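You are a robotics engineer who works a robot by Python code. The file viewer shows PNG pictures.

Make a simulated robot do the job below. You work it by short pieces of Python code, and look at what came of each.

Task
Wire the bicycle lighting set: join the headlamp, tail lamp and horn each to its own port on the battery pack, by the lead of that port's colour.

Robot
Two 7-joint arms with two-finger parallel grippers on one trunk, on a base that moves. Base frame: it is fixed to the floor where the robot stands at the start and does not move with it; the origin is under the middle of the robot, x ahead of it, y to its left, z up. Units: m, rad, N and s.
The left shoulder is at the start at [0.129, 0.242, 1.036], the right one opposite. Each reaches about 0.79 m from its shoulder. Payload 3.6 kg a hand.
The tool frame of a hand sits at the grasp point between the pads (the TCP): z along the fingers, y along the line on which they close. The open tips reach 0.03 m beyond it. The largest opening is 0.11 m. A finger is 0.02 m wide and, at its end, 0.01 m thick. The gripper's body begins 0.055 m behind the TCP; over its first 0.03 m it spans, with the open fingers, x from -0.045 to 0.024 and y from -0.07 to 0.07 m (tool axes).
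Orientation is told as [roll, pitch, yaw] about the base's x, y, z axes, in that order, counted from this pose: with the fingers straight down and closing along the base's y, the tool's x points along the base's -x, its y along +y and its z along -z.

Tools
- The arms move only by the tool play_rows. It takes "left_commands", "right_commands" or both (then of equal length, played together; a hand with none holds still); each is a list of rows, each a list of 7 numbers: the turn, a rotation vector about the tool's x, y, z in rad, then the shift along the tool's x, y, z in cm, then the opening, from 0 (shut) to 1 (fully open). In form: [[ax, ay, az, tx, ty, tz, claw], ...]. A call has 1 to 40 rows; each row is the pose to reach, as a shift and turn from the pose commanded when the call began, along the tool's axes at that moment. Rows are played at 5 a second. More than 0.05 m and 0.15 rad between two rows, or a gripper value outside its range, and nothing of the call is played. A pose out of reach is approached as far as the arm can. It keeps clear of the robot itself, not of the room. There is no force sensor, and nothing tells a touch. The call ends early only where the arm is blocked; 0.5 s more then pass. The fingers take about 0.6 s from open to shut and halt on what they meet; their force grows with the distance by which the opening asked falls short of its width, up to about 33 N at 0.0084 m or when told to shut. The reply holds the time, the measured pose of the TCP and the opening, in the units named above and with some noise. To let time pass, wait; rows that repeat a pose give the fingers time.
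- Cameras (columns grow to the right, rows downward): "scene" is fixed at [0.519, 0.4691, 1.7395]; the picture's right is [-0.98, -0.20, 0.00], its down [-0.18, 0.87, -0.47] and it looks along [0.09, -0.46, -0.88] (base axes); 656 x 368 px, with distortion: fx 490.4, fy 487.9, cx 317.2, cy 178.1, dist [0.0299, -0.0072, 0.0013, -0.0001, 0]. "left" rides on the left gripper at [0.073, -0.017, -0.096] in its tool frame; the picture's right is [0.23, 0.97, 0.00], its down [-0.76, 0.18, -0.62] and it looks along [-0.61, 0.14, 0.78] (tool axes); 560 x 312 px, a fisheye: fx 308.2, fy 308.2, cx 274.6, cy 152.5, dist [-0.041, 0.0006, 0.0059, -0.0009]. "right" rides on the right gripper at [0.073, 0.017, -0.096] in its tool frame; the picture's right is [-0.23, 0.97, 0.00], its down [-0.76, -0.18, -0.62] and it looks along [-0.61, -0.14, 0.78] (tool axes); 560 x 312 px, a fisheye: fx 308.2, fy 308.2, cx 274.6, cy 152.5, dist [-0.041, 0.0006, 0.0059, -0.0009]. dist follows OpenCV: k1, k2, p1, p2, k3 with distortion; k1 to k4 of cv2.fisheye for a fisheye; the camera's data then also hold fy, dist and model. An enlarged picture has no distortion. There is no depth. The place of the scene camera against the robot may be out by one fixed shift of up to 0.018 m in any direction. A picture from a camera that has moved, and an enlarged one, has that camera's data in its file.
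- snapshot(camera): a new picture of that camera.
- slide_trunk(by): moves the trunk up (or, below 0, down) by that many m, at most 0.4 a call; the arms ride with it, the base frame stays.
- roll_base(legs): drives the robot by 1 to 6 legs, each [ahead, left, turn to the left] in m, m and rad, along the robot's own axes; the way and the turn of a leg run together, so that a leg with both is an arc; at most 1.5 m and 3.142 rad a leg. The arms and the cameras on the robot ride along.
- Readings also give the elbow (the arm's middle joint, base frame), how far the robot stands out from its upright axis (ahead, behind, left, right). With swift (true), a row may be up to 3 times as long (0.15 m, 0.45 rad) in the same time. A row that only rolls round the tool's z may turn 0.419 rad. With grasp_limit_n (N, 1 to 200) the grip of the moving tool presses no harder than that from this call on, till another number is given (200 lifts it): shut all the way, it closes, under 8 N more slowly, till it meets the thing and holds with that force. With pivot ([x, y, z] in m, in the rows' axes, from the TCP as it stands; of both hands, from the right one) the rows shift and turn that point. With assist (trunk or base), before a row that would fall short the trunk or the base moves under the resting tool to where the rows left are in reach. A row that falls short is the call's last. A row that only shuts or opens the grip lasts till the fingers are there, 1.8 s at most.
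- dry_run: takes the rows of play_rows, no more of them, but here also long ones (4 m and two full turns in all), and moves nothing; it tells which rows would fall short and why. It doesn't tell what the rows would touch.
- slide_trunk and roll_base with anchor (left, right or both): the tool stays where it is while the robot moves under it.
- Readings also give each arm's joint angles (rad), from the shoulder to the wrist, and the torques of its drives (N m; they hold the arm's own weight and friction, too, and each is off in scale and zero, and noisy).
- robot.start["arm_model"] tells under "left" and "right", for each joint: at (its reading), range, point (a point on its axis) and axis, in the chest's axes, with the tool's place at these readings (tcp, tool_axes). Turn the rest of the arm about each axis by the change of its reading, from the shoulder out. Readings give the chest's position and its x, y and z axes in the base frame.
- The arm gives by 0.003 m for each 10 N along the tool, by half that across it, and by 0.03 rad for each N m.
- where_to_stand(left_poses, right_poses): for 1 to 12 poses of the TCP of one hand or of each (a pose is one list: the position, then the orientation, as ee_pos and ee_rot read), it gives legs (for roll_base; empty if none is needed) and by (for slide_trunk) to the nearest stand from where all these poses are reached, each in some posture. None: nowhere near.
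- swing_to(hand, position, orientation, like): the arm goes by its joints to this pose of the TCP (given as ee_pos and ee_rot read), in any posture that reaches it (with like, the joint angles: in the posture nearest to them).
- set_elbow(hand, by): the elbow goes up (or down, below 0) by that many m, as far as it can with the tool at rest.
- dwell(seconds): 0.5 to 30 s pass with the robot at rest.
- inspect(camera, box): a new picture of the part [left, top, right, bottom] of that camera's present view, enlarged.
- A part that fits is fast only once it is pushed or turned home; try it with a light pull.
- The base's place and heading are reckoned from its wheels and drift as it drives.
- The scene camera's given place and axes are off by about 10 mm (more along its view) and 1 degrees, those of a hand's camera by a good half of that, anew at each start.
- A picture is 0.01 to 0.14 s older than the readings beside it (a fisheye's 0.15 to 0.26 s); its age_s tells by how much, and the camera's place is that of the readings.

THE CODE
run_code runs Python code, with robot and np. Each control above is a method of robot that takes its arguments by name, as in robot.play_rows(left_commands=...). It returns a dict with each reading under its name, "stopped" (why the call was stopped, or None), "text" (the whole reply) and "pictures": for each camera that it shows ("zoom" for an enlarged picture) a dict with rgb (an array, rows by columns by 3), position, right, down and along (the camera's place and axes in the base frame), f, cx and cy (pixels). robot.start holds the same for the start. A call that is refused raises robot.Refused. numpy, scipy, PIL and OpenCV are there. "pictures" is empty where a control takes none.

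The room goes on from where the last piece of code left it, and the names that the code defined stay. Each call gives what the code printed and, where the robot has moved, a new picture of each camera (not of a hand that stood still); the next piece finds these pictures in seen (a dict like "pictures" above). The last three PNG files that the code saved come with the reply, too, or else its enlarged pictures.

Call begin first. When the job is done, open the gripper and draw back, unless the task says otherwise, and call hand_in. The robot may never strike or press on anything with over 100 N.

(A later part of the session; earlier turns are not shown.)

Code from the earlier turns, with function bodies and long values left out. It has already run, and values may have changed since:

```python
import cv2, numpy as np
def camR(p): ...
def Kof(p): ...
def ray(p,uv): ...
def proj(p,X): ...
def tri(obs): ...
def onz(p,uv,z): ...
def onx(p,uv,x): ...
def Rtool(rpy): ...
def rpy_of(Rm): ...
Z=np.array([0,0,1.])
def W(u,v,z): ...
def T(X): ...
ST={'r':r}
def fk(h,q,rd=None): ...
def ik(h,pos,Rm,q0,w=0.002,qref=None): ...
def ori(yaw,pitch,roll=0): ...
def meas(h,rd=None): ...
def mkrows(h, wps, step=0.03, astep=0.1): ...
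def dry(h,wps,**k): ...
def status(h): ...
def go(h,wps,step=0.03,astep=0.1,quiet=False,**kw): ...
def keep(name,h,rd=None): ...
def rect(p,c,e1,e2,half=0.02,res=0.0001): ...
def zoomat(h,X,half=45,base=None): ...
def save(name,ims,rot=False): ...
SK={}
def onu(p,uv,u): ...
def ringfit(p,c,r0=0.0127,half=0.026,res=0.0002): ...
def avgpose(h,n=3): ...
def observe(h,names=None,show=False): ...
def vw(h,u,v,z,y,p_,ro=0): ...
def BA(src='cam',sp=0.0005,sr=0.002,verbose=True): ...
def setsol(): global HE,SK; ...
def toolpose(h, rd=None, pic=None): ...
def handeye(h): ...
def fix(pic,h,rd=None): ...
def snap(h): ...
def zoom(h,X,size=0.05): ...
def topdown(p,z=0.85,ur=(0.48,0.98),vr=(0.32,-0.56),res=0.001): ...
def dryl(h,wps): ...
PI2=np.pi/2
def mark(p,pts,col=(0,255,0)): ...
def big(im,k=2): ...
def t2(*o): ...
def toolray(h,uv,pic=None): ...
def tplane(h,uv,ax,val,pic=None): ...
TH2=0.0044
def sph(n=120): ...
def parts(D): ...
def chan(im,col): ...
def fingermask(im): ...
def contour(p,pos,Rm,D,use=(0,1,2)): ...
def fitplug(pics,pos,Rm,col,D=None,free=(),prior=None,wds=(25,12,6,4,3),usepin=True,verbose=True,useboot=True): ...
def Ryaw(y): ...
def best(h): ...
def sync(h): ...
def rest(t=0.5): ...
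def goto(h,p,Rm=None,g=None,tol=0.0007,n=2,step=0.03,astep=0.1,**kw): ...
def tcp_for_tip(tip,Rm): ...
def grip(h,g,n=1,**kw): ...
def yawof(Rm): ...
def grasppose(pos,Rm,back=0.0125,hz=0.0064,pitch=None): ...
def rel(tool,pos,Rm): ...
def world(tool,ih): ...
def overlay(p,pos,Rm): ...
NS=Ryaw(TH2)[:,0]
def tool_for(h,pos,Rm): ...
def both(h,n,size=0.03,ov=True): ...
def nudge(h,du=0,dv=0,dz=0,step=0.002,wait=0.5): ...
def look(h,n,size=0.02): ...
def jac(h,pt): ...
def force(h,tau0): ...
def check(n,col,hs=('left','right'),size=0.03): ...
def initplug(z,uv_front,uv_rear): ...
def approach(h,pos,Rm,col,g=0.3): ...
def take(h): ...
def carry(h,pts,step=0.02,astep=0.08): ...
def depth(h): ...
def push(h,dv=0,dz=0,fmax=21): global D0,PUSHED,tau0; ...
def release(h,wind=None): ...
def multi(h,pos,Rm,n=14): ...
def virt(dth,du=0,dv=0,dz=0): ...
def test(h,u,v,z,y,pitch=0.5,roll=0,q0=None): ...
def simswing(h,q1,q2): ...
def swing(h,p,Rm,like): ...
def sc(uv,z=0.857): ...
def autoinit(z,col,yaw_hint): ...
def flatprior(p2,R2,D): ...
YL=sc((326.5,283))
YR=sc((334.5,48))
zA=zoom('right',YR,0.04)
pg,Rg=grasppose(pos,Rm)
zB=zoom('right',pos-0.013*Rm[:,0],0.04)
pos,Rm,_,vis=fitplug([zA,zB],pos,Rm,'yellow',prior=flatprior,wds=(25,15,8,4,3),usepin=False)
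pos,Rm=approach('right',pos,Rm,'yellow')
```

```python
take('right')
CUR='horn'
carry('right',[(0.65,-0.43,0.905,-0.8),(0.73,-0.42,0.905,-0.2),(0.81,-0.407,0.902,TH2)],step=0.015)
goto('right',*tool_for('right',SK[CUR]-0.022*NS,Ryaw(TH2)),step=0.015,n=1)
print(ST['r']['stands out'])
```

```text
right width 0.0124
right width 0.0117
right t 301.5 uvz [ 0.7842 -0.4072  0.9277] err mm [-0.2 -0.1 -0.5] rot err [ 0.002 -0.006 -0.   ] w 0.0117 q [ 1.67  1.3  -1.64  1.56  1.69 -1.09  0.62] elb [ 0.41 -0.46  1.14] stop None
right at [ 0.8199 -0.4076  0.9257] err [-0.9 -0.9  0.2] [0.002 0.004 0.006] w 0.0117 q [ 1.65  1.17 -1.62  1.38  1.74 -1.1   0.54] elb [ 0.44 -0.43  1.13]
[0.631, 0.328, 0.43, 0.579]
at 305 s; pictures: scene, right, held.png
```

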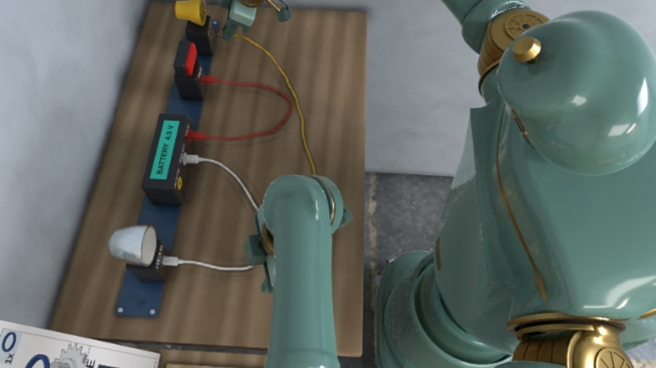

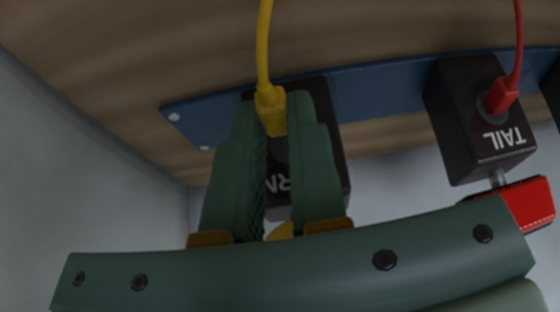

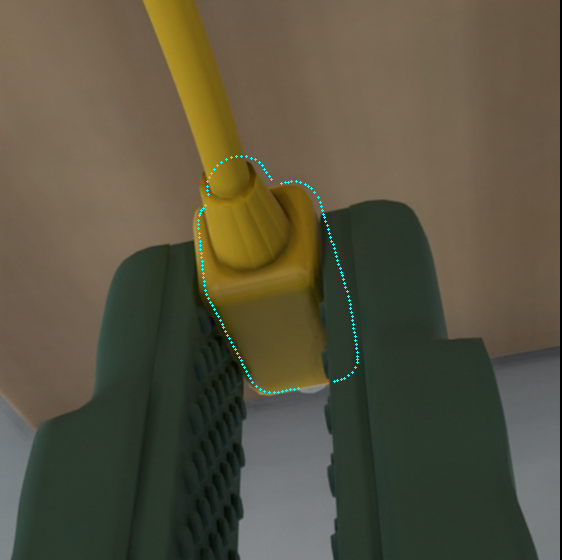

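```python
sync('left');go('left',[(W(0.73,0.08,1.04),ori(-0.2,0.3),0.2),(W(0.76,-0.06,1.0),ori(-0.6,0.3),0.2)]);rest()
sync('right');p,Rm=tool_for('right',SK[CUR]-0.0135*NS,Ryaw(TH2))
go('right',[(p,Rm,None)],step=0.004);rest()
z1,z2=look('right',CUR)
```

```text
left t 307.3 uvz [ 0.7583 -0.061   0.9995] err mm [-1.7 -1.  -0.5] rot err [ 0.001 -0.005 -0.006] w 0.0216 q [ 1.96 -0.19 -1.78  1.09 -1.88  1.44 -2.87] elb [0.59 0.24 1.21] stop None
right t 308.6 uvz [ 0.8297 -0.4056  0.9255] err mm [0.4 1.1 0. ] rot err [-0.006 -0.003 -0.004] w 0.0117 q [ 1.65  1.14 -1.62  1.34  1.73 -1.1   0.55] elb [ 0.45 -0.43  1.13] stop None
model: plug front rel. socket mm [-13.    0.6   1. ] ypr [-0.003 -0.004 -0.007]
at 309 s; pictures: scene, right, left, both.png
```

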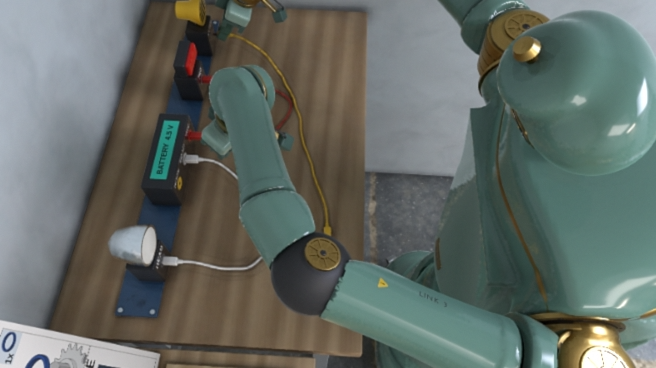

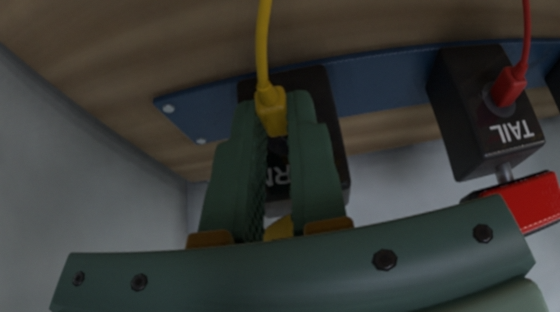

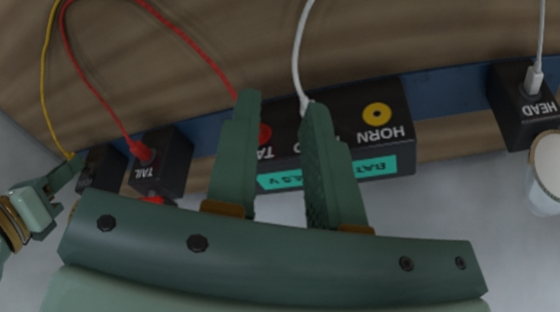

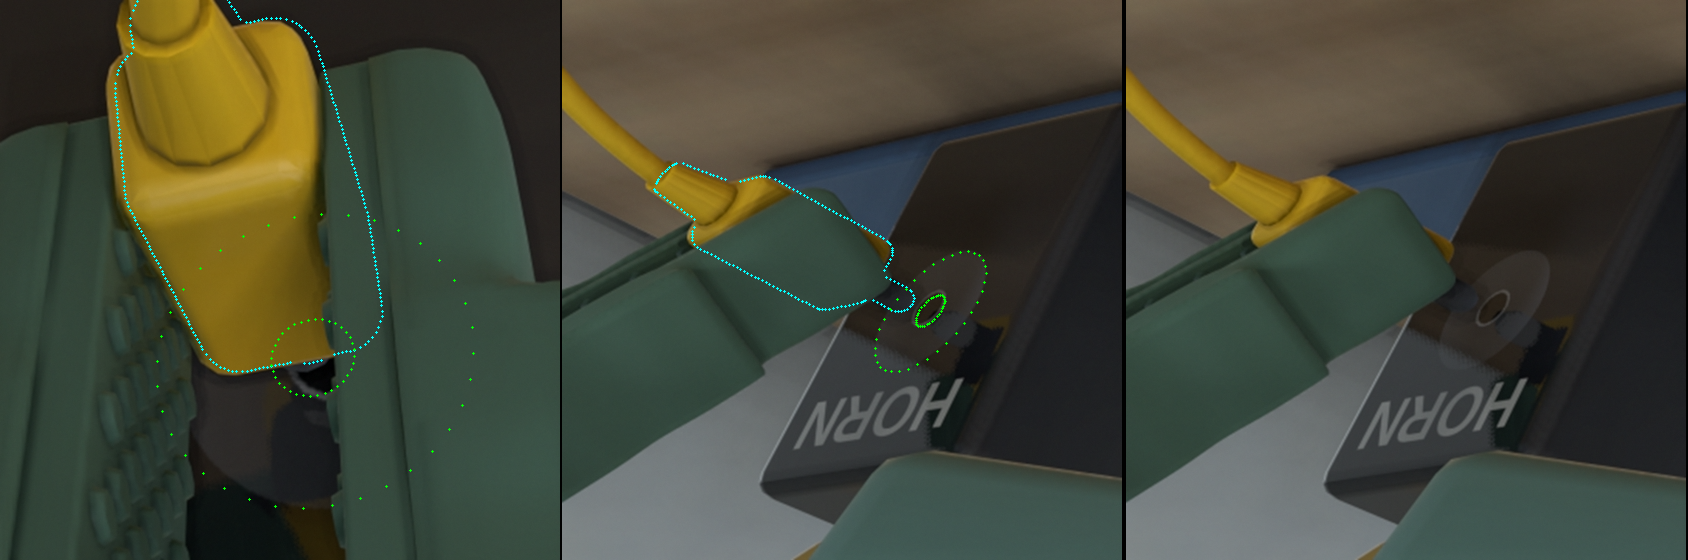

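```python
nudge('right',2.0,1.7,0)
z1,z2=look('right',CUR)
g=lambda im:(255*(im/255.)**0.6).astype(np.uint8)
save('det',[g(big(z1['rgb'][280:480,220:420],3)),g(big(z2['rgb'][240:390,290:440],4))])
```

```text
nudge 2.0 1.7 0 -> plug front [-11.    1.5  -0.4] tau [15.43, 1.42, 7.26, 0.03, -0.08, 0.2, 0.0] w 0.0117
model: plug front rel. socket mm [-11.    1.5  -0.4] ypr [-0.003 -0.004 -0.005]
at 310 s; pictures: scene, both.png, det.png
```

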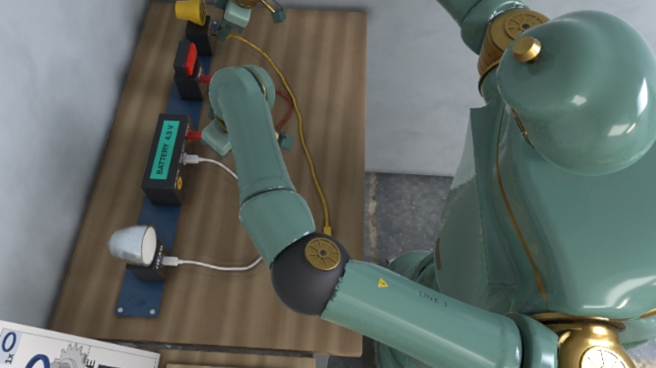

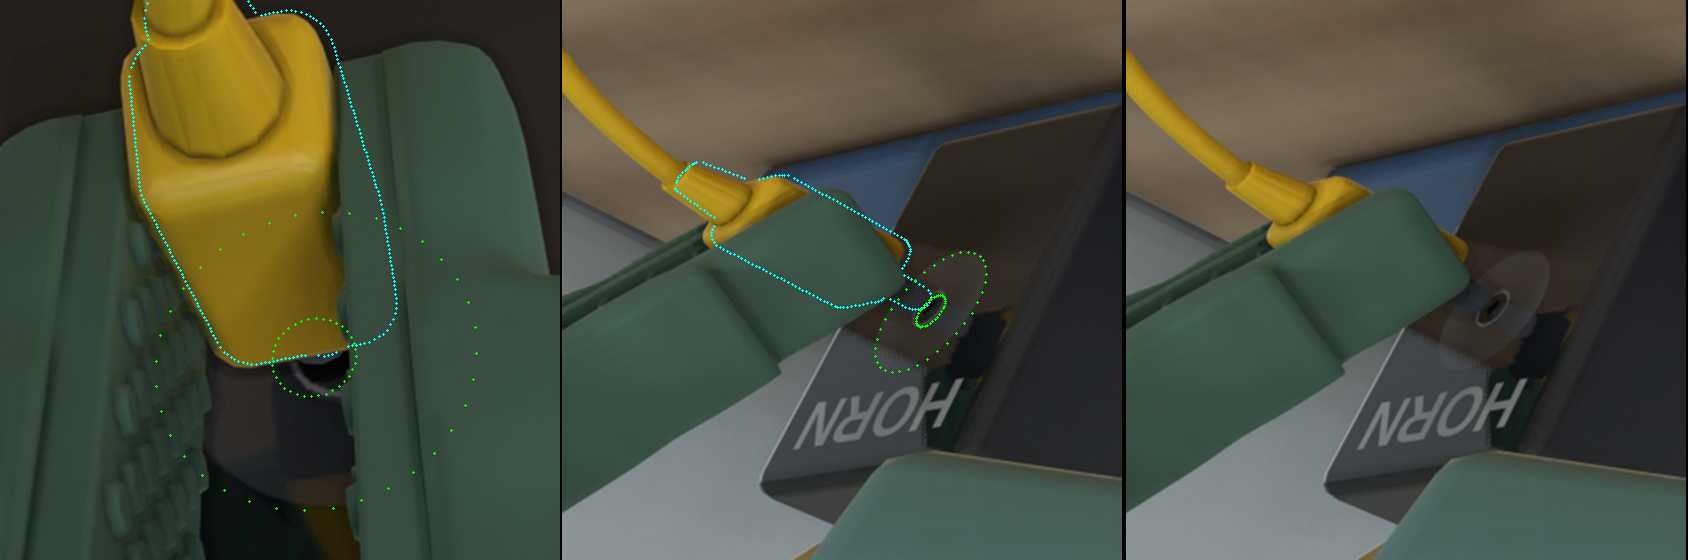

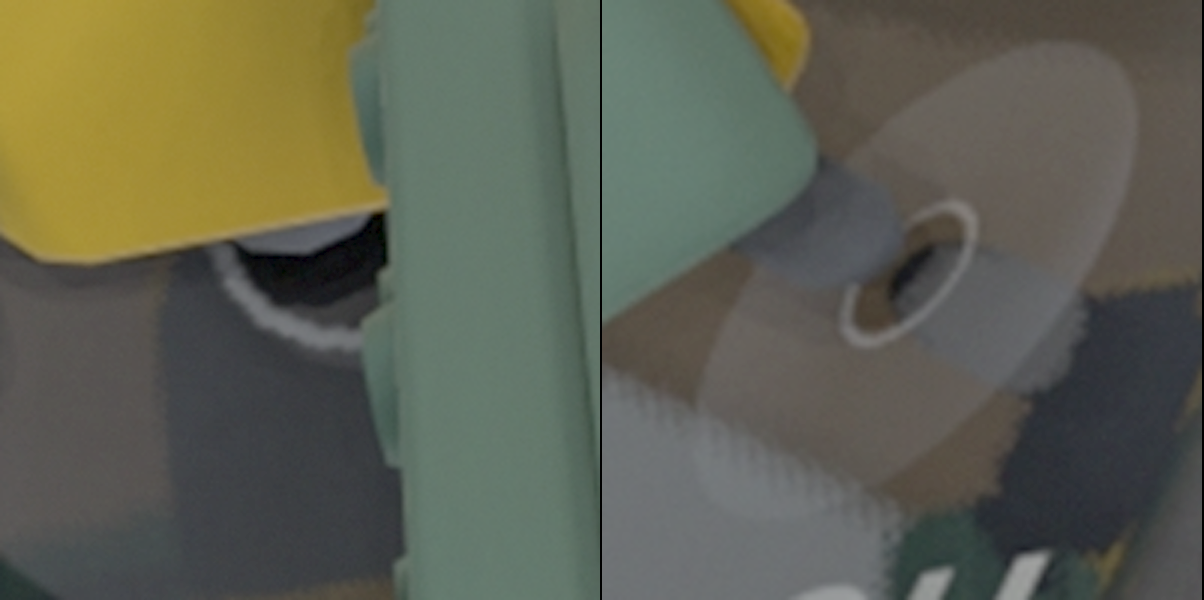

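```python
push('right',0.5,0.2)
z1,z2=look('right',CUR)
if depth('right')>-1.8 and release('right'): check(CUR,'yellow',hs=('right','left'))
```

```text
nudge 2.5 0.5 0.2 -> plug front [-9.7  2.1  0.6] tau [14.69, 0.23, 6.61, 0.98, 0.19, 0.29, 0.03] w 0.0117
  F [-0.2  2.  -1.5]
nudge 2.5 0 0 -> plug front [-8.4  1.9  1. ] tau [15.17, -0.61, 7.04, 1.0, 0.23, 0.63, -0.02] w 0.0117
  F [ 2.1  2.5 -1.5]
nudge 2.5 0 0 -> plug front [-6.8  1.4  0.4] tau [16.62, -1.42, 8.18, 1.11, 0.15, 1.11, -0.02] w 0.0117
  F [4.2 3.  0.2]
nudge 2.0 0 0 -> plug front [-6.   2.3  1. ] tau [17.41, -1.71, 8.61, 0.73, -0.02, 1.37, 0.0] w 0.0117
  F [6.4 2.4 0.6]
nudge 2.0 0 0 -> plug front [-5.2  2.4  0.7] tau [17.36, -2.15, 8.6, 0.53, -0.13, 1.63, 0.0] w 0.0117
  F [ 8.3  2.2 -0.2]
nudge 2.0 0 0 -> plug front [-1.5  2.4  0.2] tau [16.92, -1.3, 8.18, 0.14, -0.2, 1.28, 0.0] w 0.0117
  F [ 8.8  0.8 -1.9]
nudge 2.0 0 0 -> plug front [-1.5  2.5  0.7] tau [18.78, -1.21, 9.15, -0.18, -0.5, 1.73, 0.02] w 0.0117
  F [9.5 0.3 1.3]
nudge 2.0 0 0 -> plug front [-1.1  2.2 -0.1] tau [20.25, -2.22, 10.24, -0.4, -0.73, 2.37, 0.02] w 0.0117
  F [12.8  0.5  2.9]
nudge 2.0 0 0 -> plug front [-0.8  1.9  0.1] tau [21.56, -3.2, 11.1, -0.67, -0.94, 3.0, 0.01] w 0.0117
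  F [15.   0.8  4.7]
nudge 2.0 0 0 -> plug front [-1.7  1.7  0. ] tau [21.89, -3.96, 11.31, -1.05, -1.2, 3.48, 0.03] w 0.0117
  F [24.5 -1.2 -0.3]
pushed 21.5 moved 9.354710597743008
model: plug front rel. socket mm [-1.7  1.7  0. ] ypr [-0.003  0.017 -0.007]
nudge -9 0 0 -> plug front [-0.8  1.5  0.4] tau [16.14, -1.51, 7.71, 0.56, 0.1, 1.03, -0.03] w 0.0117
  F [ 6.9  1.8 -2.3]
nudge -1.2 0 0 -> plug front [-0.7  2.   0.6] tau [16.57, -0.74, 7.85, 0.98, 0.18, 0.8, -0.01] w 0.0117
  F [2.1 2.6 0.9]
nudge -1.2 0 0 -> plug front [-1.6  2.1  0.5] tau [15.3, 0.0, 7.09, 1.15, 0.36, 0.23, -0.03] w 0.0117
  F [-0.7  2.6 -0.2]
nudge -1.2 0 0 -> plug front [-1.   1.9  0.5] tau [14.69, 1.04, 6.53, 1.2, 0.44, -0.06, -0.02] w 0.0117
  F [-4.1  2.4  0.3]
nudge 1.8 0 0 -> plug front [-1.   2.1  0.5] tau [16.36, -0.1, 7.4, 0.78, 0.25, 0.47, 0.0] w 0.0117
  F [0.7 2.  0.8]
right width 0.031
right t 328.7 uvz [ 0.7964 -0.4036  0.9896] err mm [-1.6 -0.4 -0.4] rot err [-0.001 -0.001 -0.   ] w 0.031 q [ 1.76  1.26 -1.56  1.53  1.78 -1.3   0.66] elb [ 0.42 -0.45  1.15] stop None
horn plug front rel socket [-1.2  1.9  0.2] [-0.001  0.002  0.001]
at 329 s; pictures: scene, right, both.png, chk.png
```

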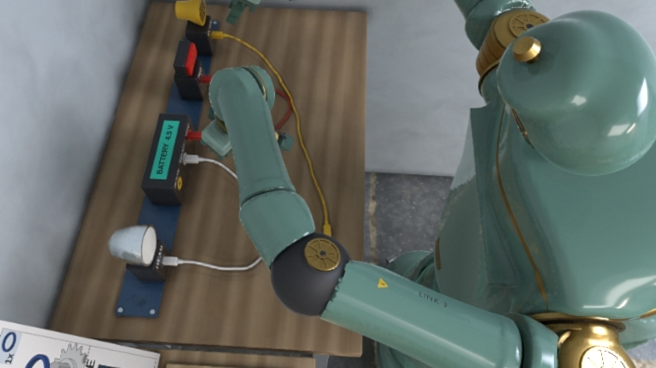

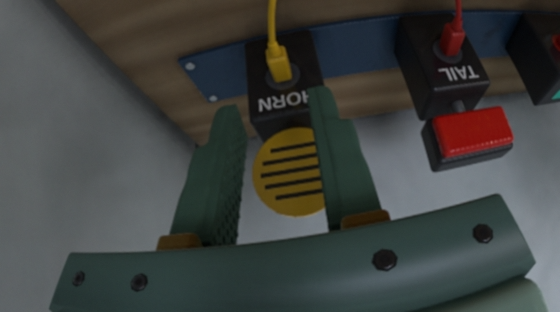

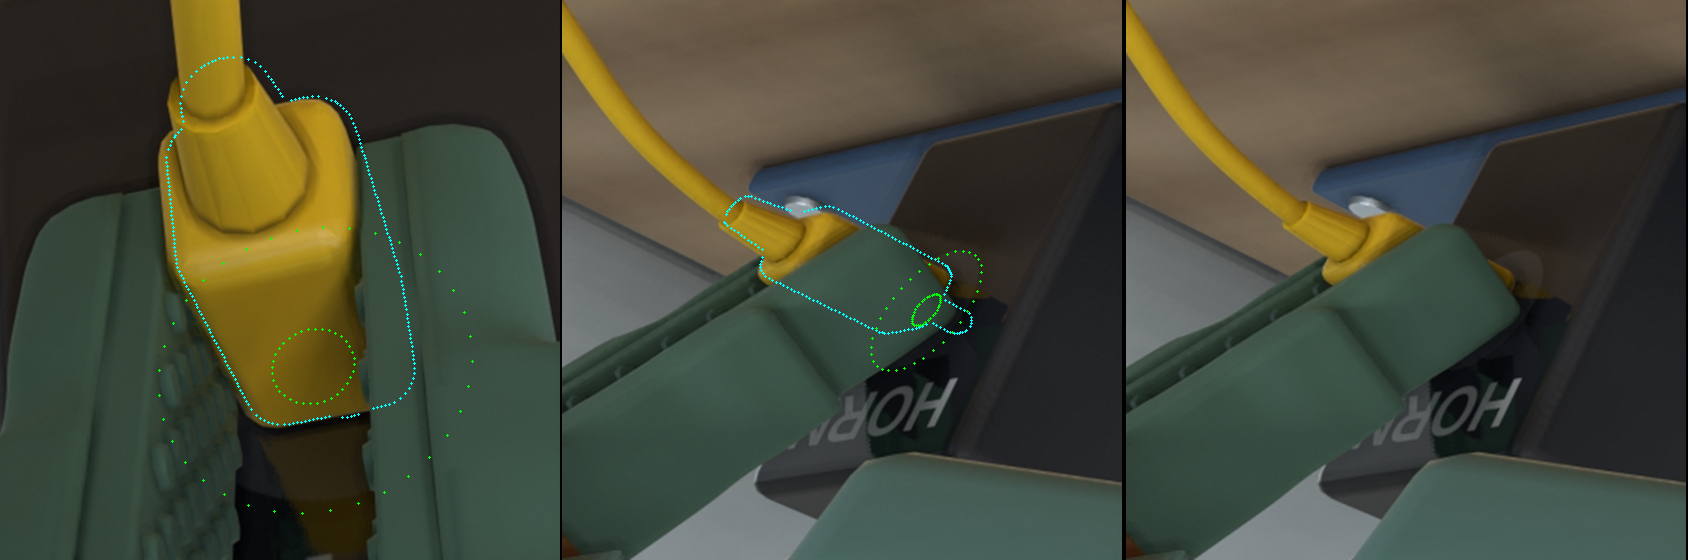

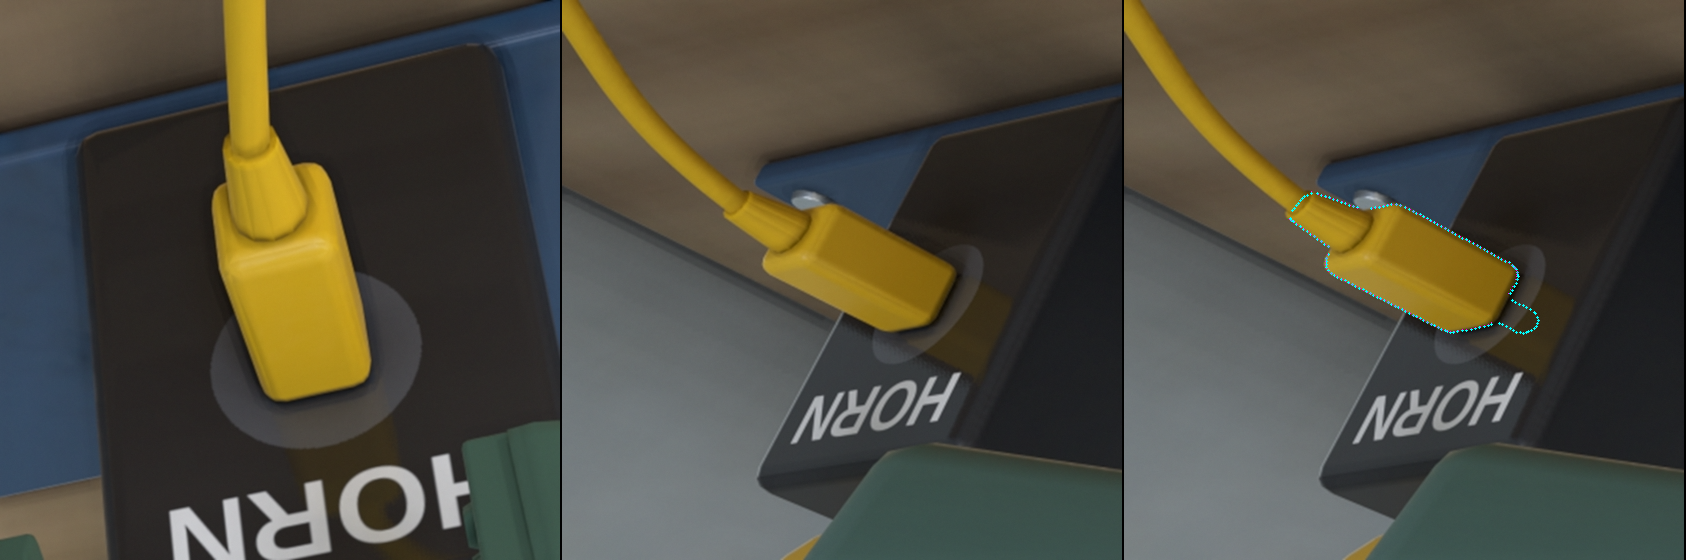

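```python
sync('right');go('right',[(W(0.76,-0.28,1.04),ori(0.2,0.4),None)])
YL=sc((329,232));print(T(YL))
sync('left');go('left',[(W(0.68,0.05,1.02),ori(0.4,0.3),0.3),(YL+W(0,-0.005,0.11),ori(1.7,0.25),0.3)]);rest()
zA=zoom('left',YL,0.04)
pos,Rm=autoinit(zA,'yellow',PI2)
pos,Rm,_,vis=fitplug([zA],pos,Rm,'yellow',prior=flatprior,wds=(25,15,8,4,3),usepin=False)
save('wr',vis)
pg,Rg=grasppose(pos,Rm);sync('left')
dryl('left',[(pg+0.05*Z,Rg,None),(pg,Rg,None),(pg+0.05*Z,Rg,None),(W(0.7,0.02,0.96),ori(0.6,0.5),None),(W(0.845,-0.02,0.926),ori(0,0.5),None)])
```

```text
right t 330.6 uvz [ 0.7619 -0.2794  1.0405] err mm [1.9 0.6 0.5] rot err [0.006 0.001 0.001] w 0.031 q [ 1.96  1.18 -1.61  1.8   1.99 -1.59  0.91] elb [ 0.44 -0.44  1.18] stop None
[0.576  0.0442 0.857 ]
left t 336.0 uvz [0.5771 0.0371 0.9685] err mm [ 1.1 -2.1  1.5] rot err [-0.001 -0.     0.003] w 0.0325 q [ 1.87 -0.05 -1.68  1.71 -2.09  2.07 -0.39] elb [0.6  0.28 1.19] stop None
plug yellow uvz [0.5763 0.0589 0.8563] yaw,pitch,roll [ 1.701 -0.     0.004] n [136] med res 0.23 {}
dry 6 every row is in reach
at 336 s; pictures: scene, right, left, wr.png
```

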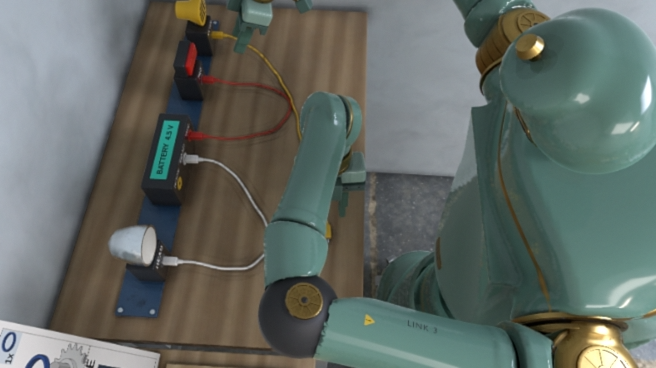

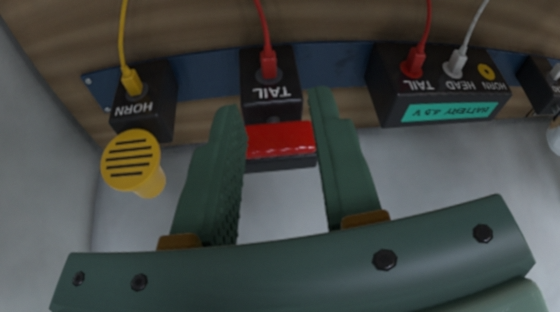

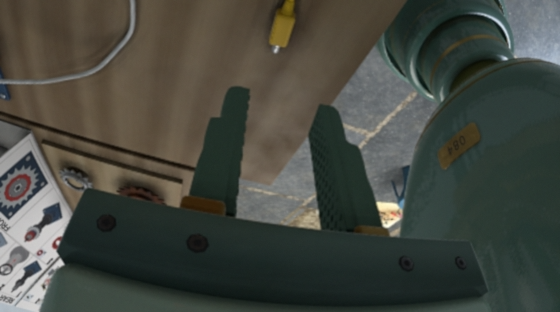

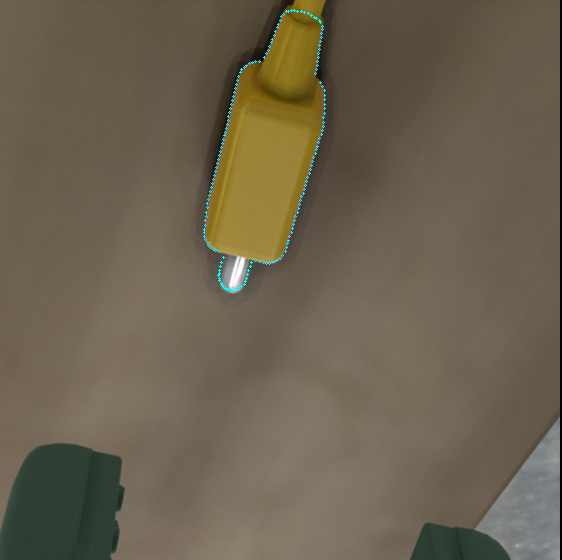

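```python
go('left',[(pg+0.05*Z,Rg,None)]);rest()
zB=zoom('left',pos-0.013*Rm[:,0],0.04)
pos,Rm,_,vis=fitplug([zA,zB],pos,Rm,'yellow',prior=flatprior,wds=(25,15,8,4,3),usepin=False)
pos,Rm=approach('left',pos,Rm,'yellow')
```

```text
left t 337.5 uvz [0.5799 0.0337 0.9321] err mm [ 0.1  1.5 -0.8] rot err [-0.001  0.001  0.002] w 0.0325 q [ 1.88 -0.24 -1.87  1.47 -2.05  2.17 -0.54] elb [0.59 0.22 1.18] stop None
plug yellow uvz [0.5762 0.059  0.8559] yaw,pitch,roll [ 1.7   -0.     0.005] n [136, 117] med res 0.44 {}
left at [0.5798 0.0321 0.9033] err [ 0.1 -0.2  0.4] [-0.001  0.001 -0.004] w 0.0325 q [ 1.82 -0.26 -1.91  1.45 -2.07  2.12 -0.51] elb [0.59 0.22 1.16]
plug yellow uvz [0.576  0.0593 0.8563] yaw,pitch,roll [ 1.702 -0.001  0.002] n [118] med res 0.25 {}
left at [0.5799 0.0324 0.8826] err [ 0.3 -0.  -0.3] [-0.001  0.002  0.003] w 0.0325 q [ 1.77 -0.26 -1.94  1.42 -2.09  2.09 -0.5 ] elb [0.59 0.21 1.15]
plug yellow uvz [0.5755 0.0591 0.8563] yaw,pitch,roll [ 1.703 -0.001  0.001] n [109] med res 0.27 {}
in hand [-0.0111  0.0007  0.036 ] [-3.1404 -0.4984  3.1404]
at 342 s; pictures: scene, left, appr.png
```

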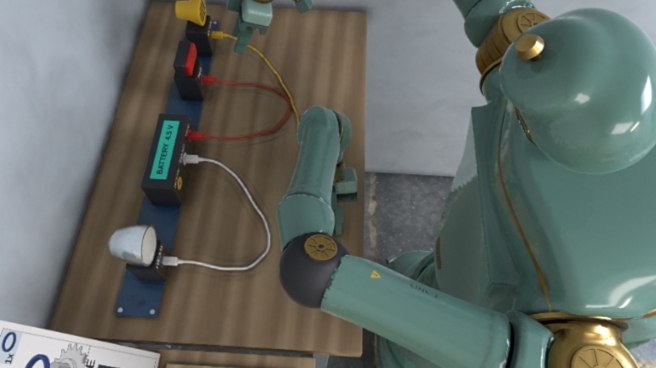

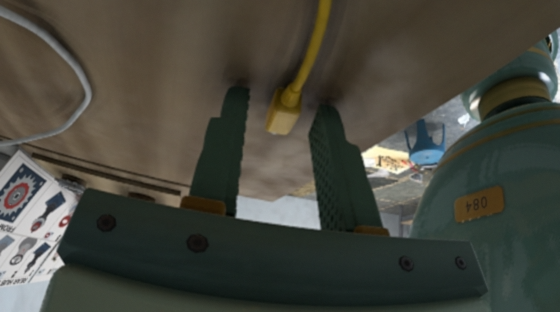

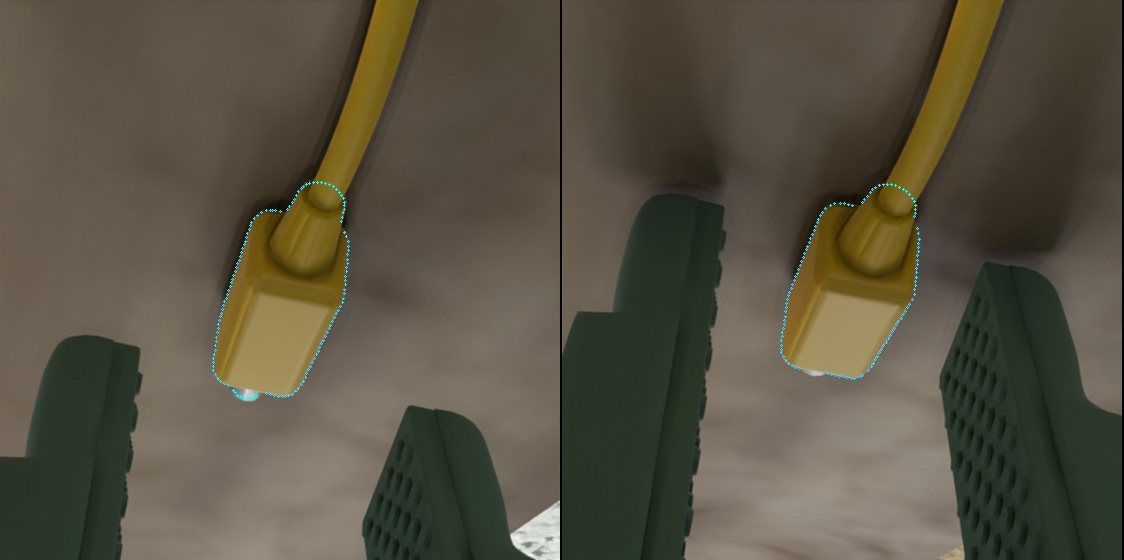

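```python
take('left')
CUR='bhorn'
carry('left',[(0.66,0.035,0.945,1.1),(0.74,0.0,0.96,0.4),(0.81,-0.02,0.95,TH2)],step=0.015)
robot.inspect(camera='scene',box=[160,10,380,300])
```

```text
left width 0.0125
left width 0.012
left t 351.8 uvz [ 0.7822 -0.0205  0.9743] err mm [-0.9 -0.4 -2. ] rot err [-0.003 -0.008 -0.002] w 0.012 q [ 2.01 -0.16 -1.93  1.25 -2.12  1.42 -2.05] elb [0.59 0.24 1.21] stop None
at 352 s; pictures: scene, left, held.png
```

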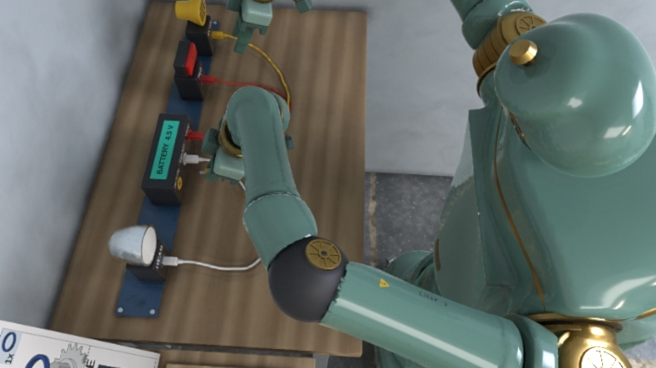

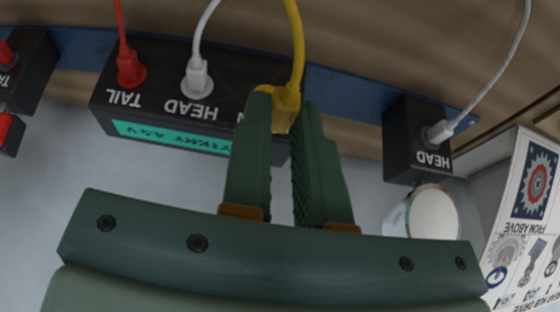

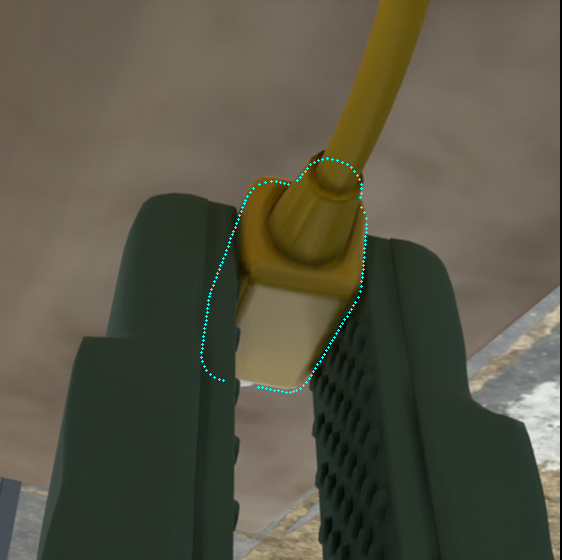

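```python
carry('left',[(0.835,-0.02,0.93,TH2),(0.838,-0.02,0.903,TH2)],step=0.012)
goto('left',*tool_for('left',SK[CUR]-0.022*NS,Ryaw(TH2)),step=0.015,n=1)
sync('right');go('right',[(W(0.79,-0.24,1.0),ori(0.6,0.3),0.2)]);rest()
sync('left');p,Rm=tool_for('left',SK[CUR]-0.0135*NS,Ryaw(TH2))
go('left',[(p,Rm,None)],step=0.004);rest()
z1,z2=look('left',CUR)
```

```text
left t 353.9 uvz [ 0.8113 -0.0188  0.9297] err mm [0.2 1.3 0.4] rot err [-0.001  0.003 -0.001] w 0.012 q [ 1.89 -0.21 -1.97  1.07 -2.12  1.33 -2.12] elb [0.6  0.23 1.18] stop None
left at [ 0.8172 -0.0203  0.9258] err [-0.3 -0.4 -0.4] [-0.001  0.003 -0.001] w 0.012 q [ 1.87 -0.22 -1.98  1.03 -2.12  1.32 -2.13] elb [0.59 0.23 1.17]
right t 356.8 uvz [ 0.7881 -0.2394  0.9999] err mm [-1.9  0.6 -0.1] rot err [-0.003  0.     0.004] w 0.0217 q [ 1.84  1.01 -1.58  1.61  2.09 -1.59  0.47] elb [ 0.49 -0.41  1.16] stop None
left t 358.2 uvz [ 0.8255 -0.0189  0.9264] err mm [-0.4  0.9  0.2] rot err [-0.002  0.003 -0.002] w 0.012 q [ 1.86 -0.24 -1.98  0.98 -2.11  1.32 -2.17] elb [0.59 0.22 1.16] stop None
model: plug front rel. socket mm [-13.9   0.7   0.2] ypr [-0.001  0.003 -0.   ]
at 359 s; pictures: scene, right, left, both.png
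```

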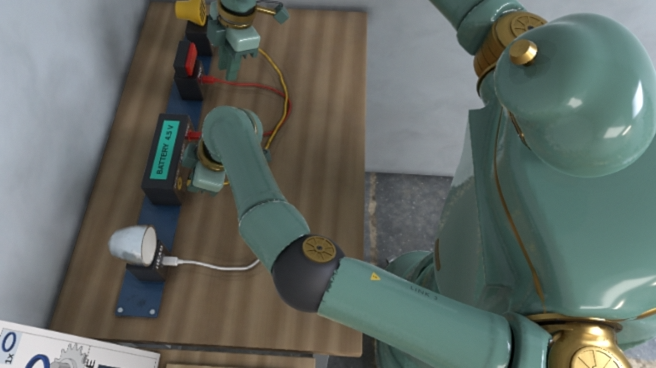

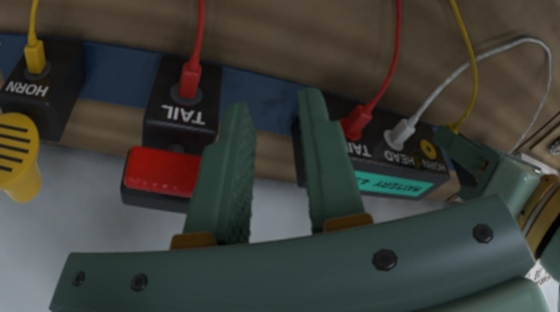

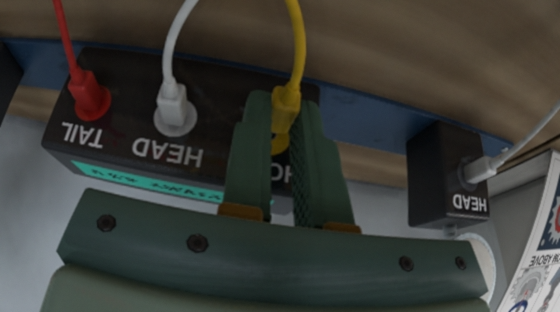

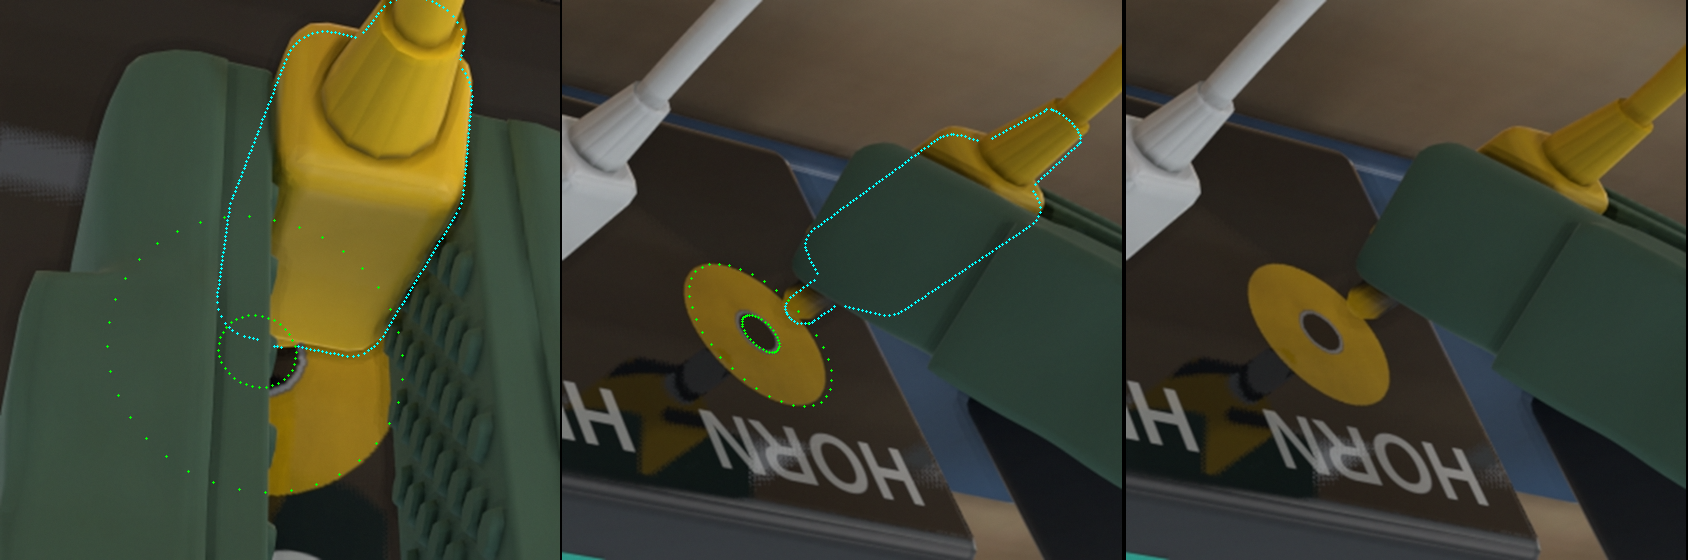

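```python
nudge('left',2.0,-0.3,0.5)
push('left',0,0)
z1,z2=look('left',CUR)
if depth('left')>-1.8 and release('left'): check(CUR,'yellow',hs=('left','right'))
```

```text
nudge 2.0 -0.3 0.5 -> plug front [-10.7  -0.2   0.6] tau [17.54, 0.43, 6.17, -2.9, -0.32, -0.25, -0.1] w 0.012
nudge 2.5 0 0 -> plug front [-8.4 -0.3  0.3] tau [17.59, 0.48, 6.24, -2.8, -0.32, -0.28, -0.08] w 0.012
  F [ 0.2 -0.2 -0.1]
nudge 2.5 0 0 -> plug front [-6.7  0.4 -0.5] tau [19.12, 0.37, 6.26, -3.55, -0.62, -0.7, -0.16] w 0.012
  F [ 0.7 -0.4  2.4]
nudge 2.5 0 0 -> plug front [-5.4  0.5 -0.4] tau [19.1, 0.95, 6.28, -4.05, -0.96, -0.92, -0.12] w 0.012
  F [ 4.6 -1.9  0.5]
nudge 2.0 0 0 -> plug front [-4.2  0.8 -0.6] tau [19.31, 1.15, 6.14, -4.33, -1.17, -1.22, -0.14] w 0.012
  F [ 5.7 -2.3  0.4]
nudge 2.0 0 0 -> plug front [-4.1  1.1 -0.7] tau [20.16, 1.88, 6.04, -5.18, -1.58, -1.62, -0.16] w 0.012
  F [10.1 -3.6 -0.4]
nudge 2.0 0 0 -> plug front [-2.7  0.3  0.5] tau [20.81, 2.31, 5.96, -5.83, -1.93, -2.0, -0.16] w 0.012
  F [13.3 -4.8 -0.8]
nudge 2.0 0 0 -> plug front [-0.1 -0.1  0.6] tau [20.76, 3.15, 5.49, -5.94, -1.86, -1.45, -0.12] w 0.012
  F [11.5 -2.1 -0. ]
nudge 2.0 0 0 -> plug front [ 1.5 -0.1  0.4] tau [20.95, 2.79, 5.83, -5.7, -1.84, -1.77, -0.14] w 0.012
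  F [ 9.  -1.6  1.2]
nudge 2.0 0 0 -> plug front [1.7 0.  0.8] tau [21.38, 3.74, 5.23, -6.88, -2.42, -2.48, -0.1] w 0.012
  F [16.5 -3.9 -0.9]
nudge 2.0 0 0 -> plug front [1.8 0.7 0.5] tau [22.26, 4.37, 5.12, -8.05, -2.96, -3.16, -0.13] w 0.012
  F [24.1 -7.7 -3.6]
pushed 21.5 moved 12.500830617163189
model: plug front rel. socket mm [1.8 0.7 0.5] ypr [0.003 0.015 0.003]
nudge -9 0 0 -> plug front [ 1.2 -0.2  0.6] tau [18.62, 2.49, 5.52, -4.07, -0.79, -0.23, -0.1] w 0.012
  F [2.9 1.7 0.4]
nudge -1.2 0 0 -> plug front [1.5 0.  0.7] tau [17.86, 1.45, 5.49, -3.12, -0.28, 0.33, -0.06] w 0.012
  F [-1.3  2.7  0.9]
nudge -1.2 0 0 -> plug front [1.6 0.2 0.5] tau [17.43, 0.93, 5.61, -2.54, 0.03, 0.62, -0.06] w 0.012
  F [-5.3  4.4  2.4]
nudge 1.8 0 0 -> plug front [1.7 0.7 0.6] tau [17.84, 1.28, 5.59, -3.04, -0.26, 0.38, -0.06] w 0.012
  F [-1.8  2.7  1.1]
left width 0.0307
left t 378.3 uvz [ 0.7976 -0.0192  0.9905] err mm [ 2.4 -0.4 -0.1] rot err [-0.    -0.    -0.001] w 0.0307 q [ 1.97 -0.17 -1.9   1.17 -2.14  1.44 -2.13] elb [0.59 0.24 1.22] stop None
bhorn plug front rel socket [ 0.9 -0.6  0.3] [-0.002  0.004  0.007]
at 379 s; pictures: scene, left, both.png, chk.png
```

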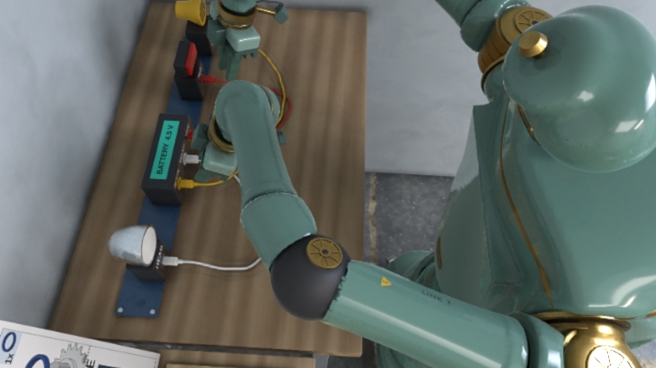

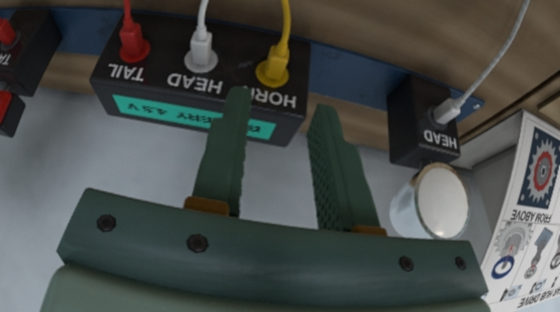

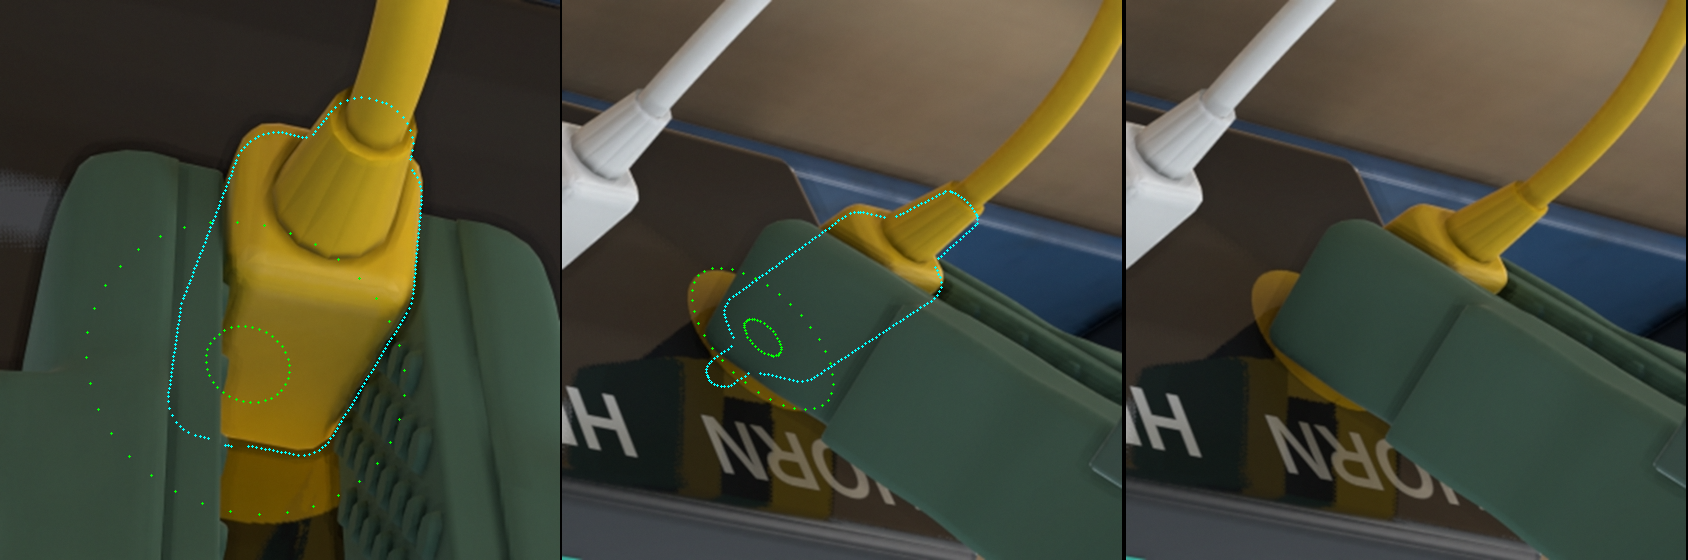

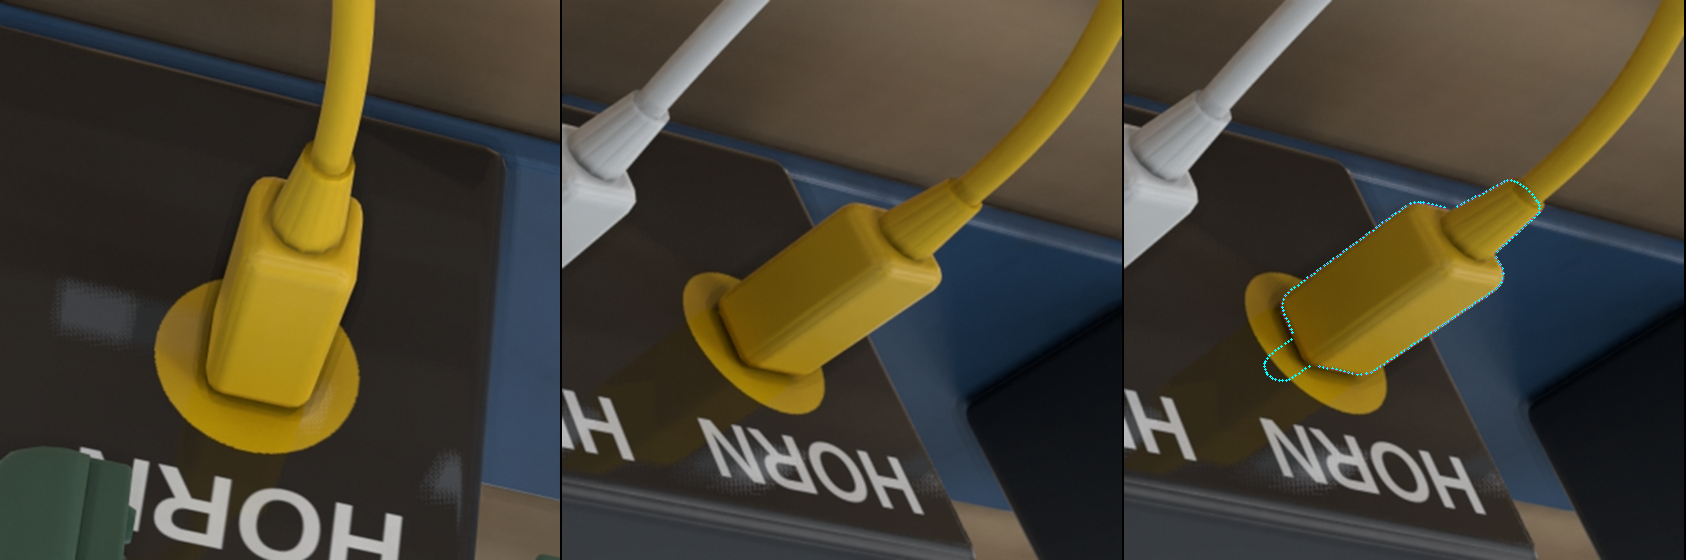

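```python
sync('left');go('left',[(W(0.74,0.05,1.04),ori(0,0.5),None),(W(0.68,0.17,1.05),ori(0,0.4),1.0)])
sync('right');go('right',[(W(0.70,-0.2,1.05),ori(0,0.4),None),(None,None,1.0)]);rest(3)
ims=[]
for n,h,col in [('head','left','white'),('bhorn','left','yellow'),('bhead','right','white'),('btail','right','red'),('tail','right','red'),('horn','right','yellow')]:
    z=zoom(h,SK[n]-0.012*NS,0.035);ims.append(cv2.resize(z['rgb'][::-1,::-1].copy(),(280,280),interpolation=cv2.INTER_AREA))
save('final',ims)
```

```text
left t 381.8 uvz [0.6803 0.1706 1.0494] err mm [ 0.3  0.6 -0.6] rot err [0.006 0.002 0.001] w 0.1097 q [ 2.26  0.49 -1.89  2.08 -2.07  1.55 -2.02] elb [0.55 0.45 1.29] stop None
right t 384.1 uvz [ 0.6979 -0.1996  1.0485] err mm [-2.1  0.4 -1.5] rot err [-0.002  0.001  0.   ] w 0.1098 q [ 2.04  1.12 -1.68  2.14  1.94 -1.71  1.56] elb [ 0.45 -0.43  1.2 ] stop None
at 387 s; pictures: scene, right, left, final.png
```

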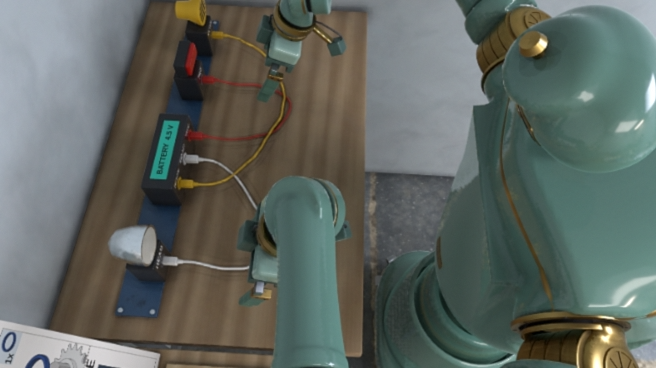

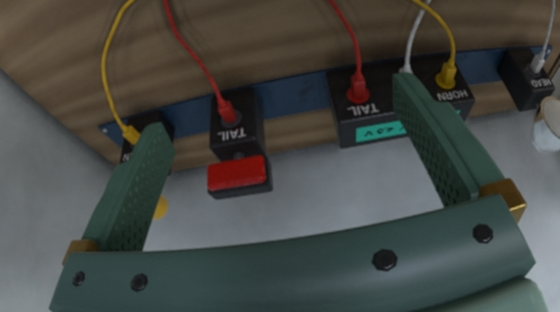

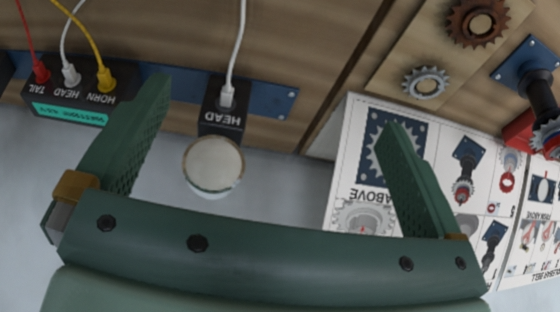

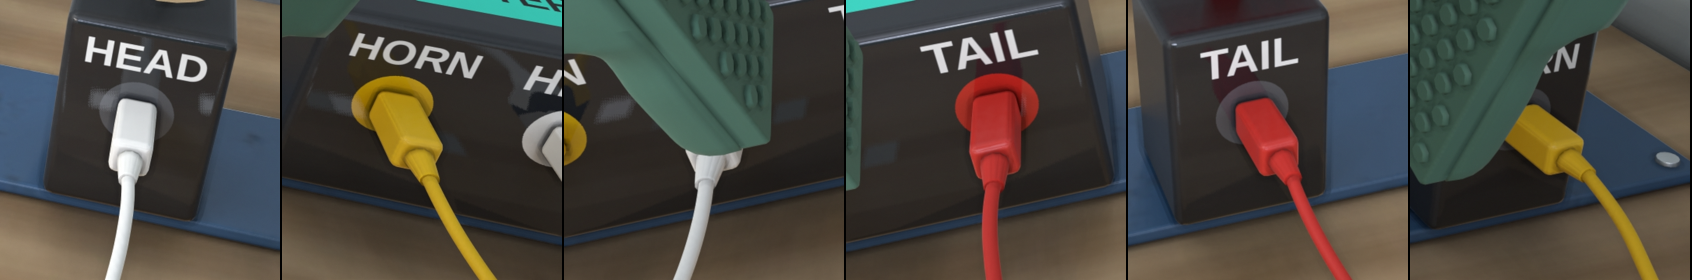

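```python
sync('right');go('right',[(W(0.68,-0.28,1.07),ori(0,0.4),None)])
sync('left');go('left',[(W(0.62,0.30,1.12),ori(0,0.4),None)]);rest(1)
ims=[]
for n,h in [('bhead','left'),('horn','right')]:
    z=zoom(h,SK[n]-0.012*NS,0.035);ims.append(z['rgb'][::-1,::-1].copy())
ims.append(robot.inspect(camera='scene',box=[100,0,330,300])['pictures']['zoom']['rgb'])
save('final',ims)
```

```text
right t 388.2 uvz [ 0.681  -0.28    1.0697] err mm [ 1.  -0.  -0.3] rot err [-0.     0.003  0.002] w 0.1098 q [ 2.06  1.35 -1.62  2.12  2.04 -1.77  1.32] elb [ 0.39 -0.46  1.19] stop None
left t 389.8 uvz [0.6203 0.3003 1.1205] err mm [0.3 0.3 0.5] rot err [-0.002  0.003  0.006] w 0.1097 q [ 2.54  1.   -1.9   2.34 -1.93  1.72 -2.36] elb [0.43 0.57 1.29] stop None
at 391 s; pictures: scene, right, left, final.png
```

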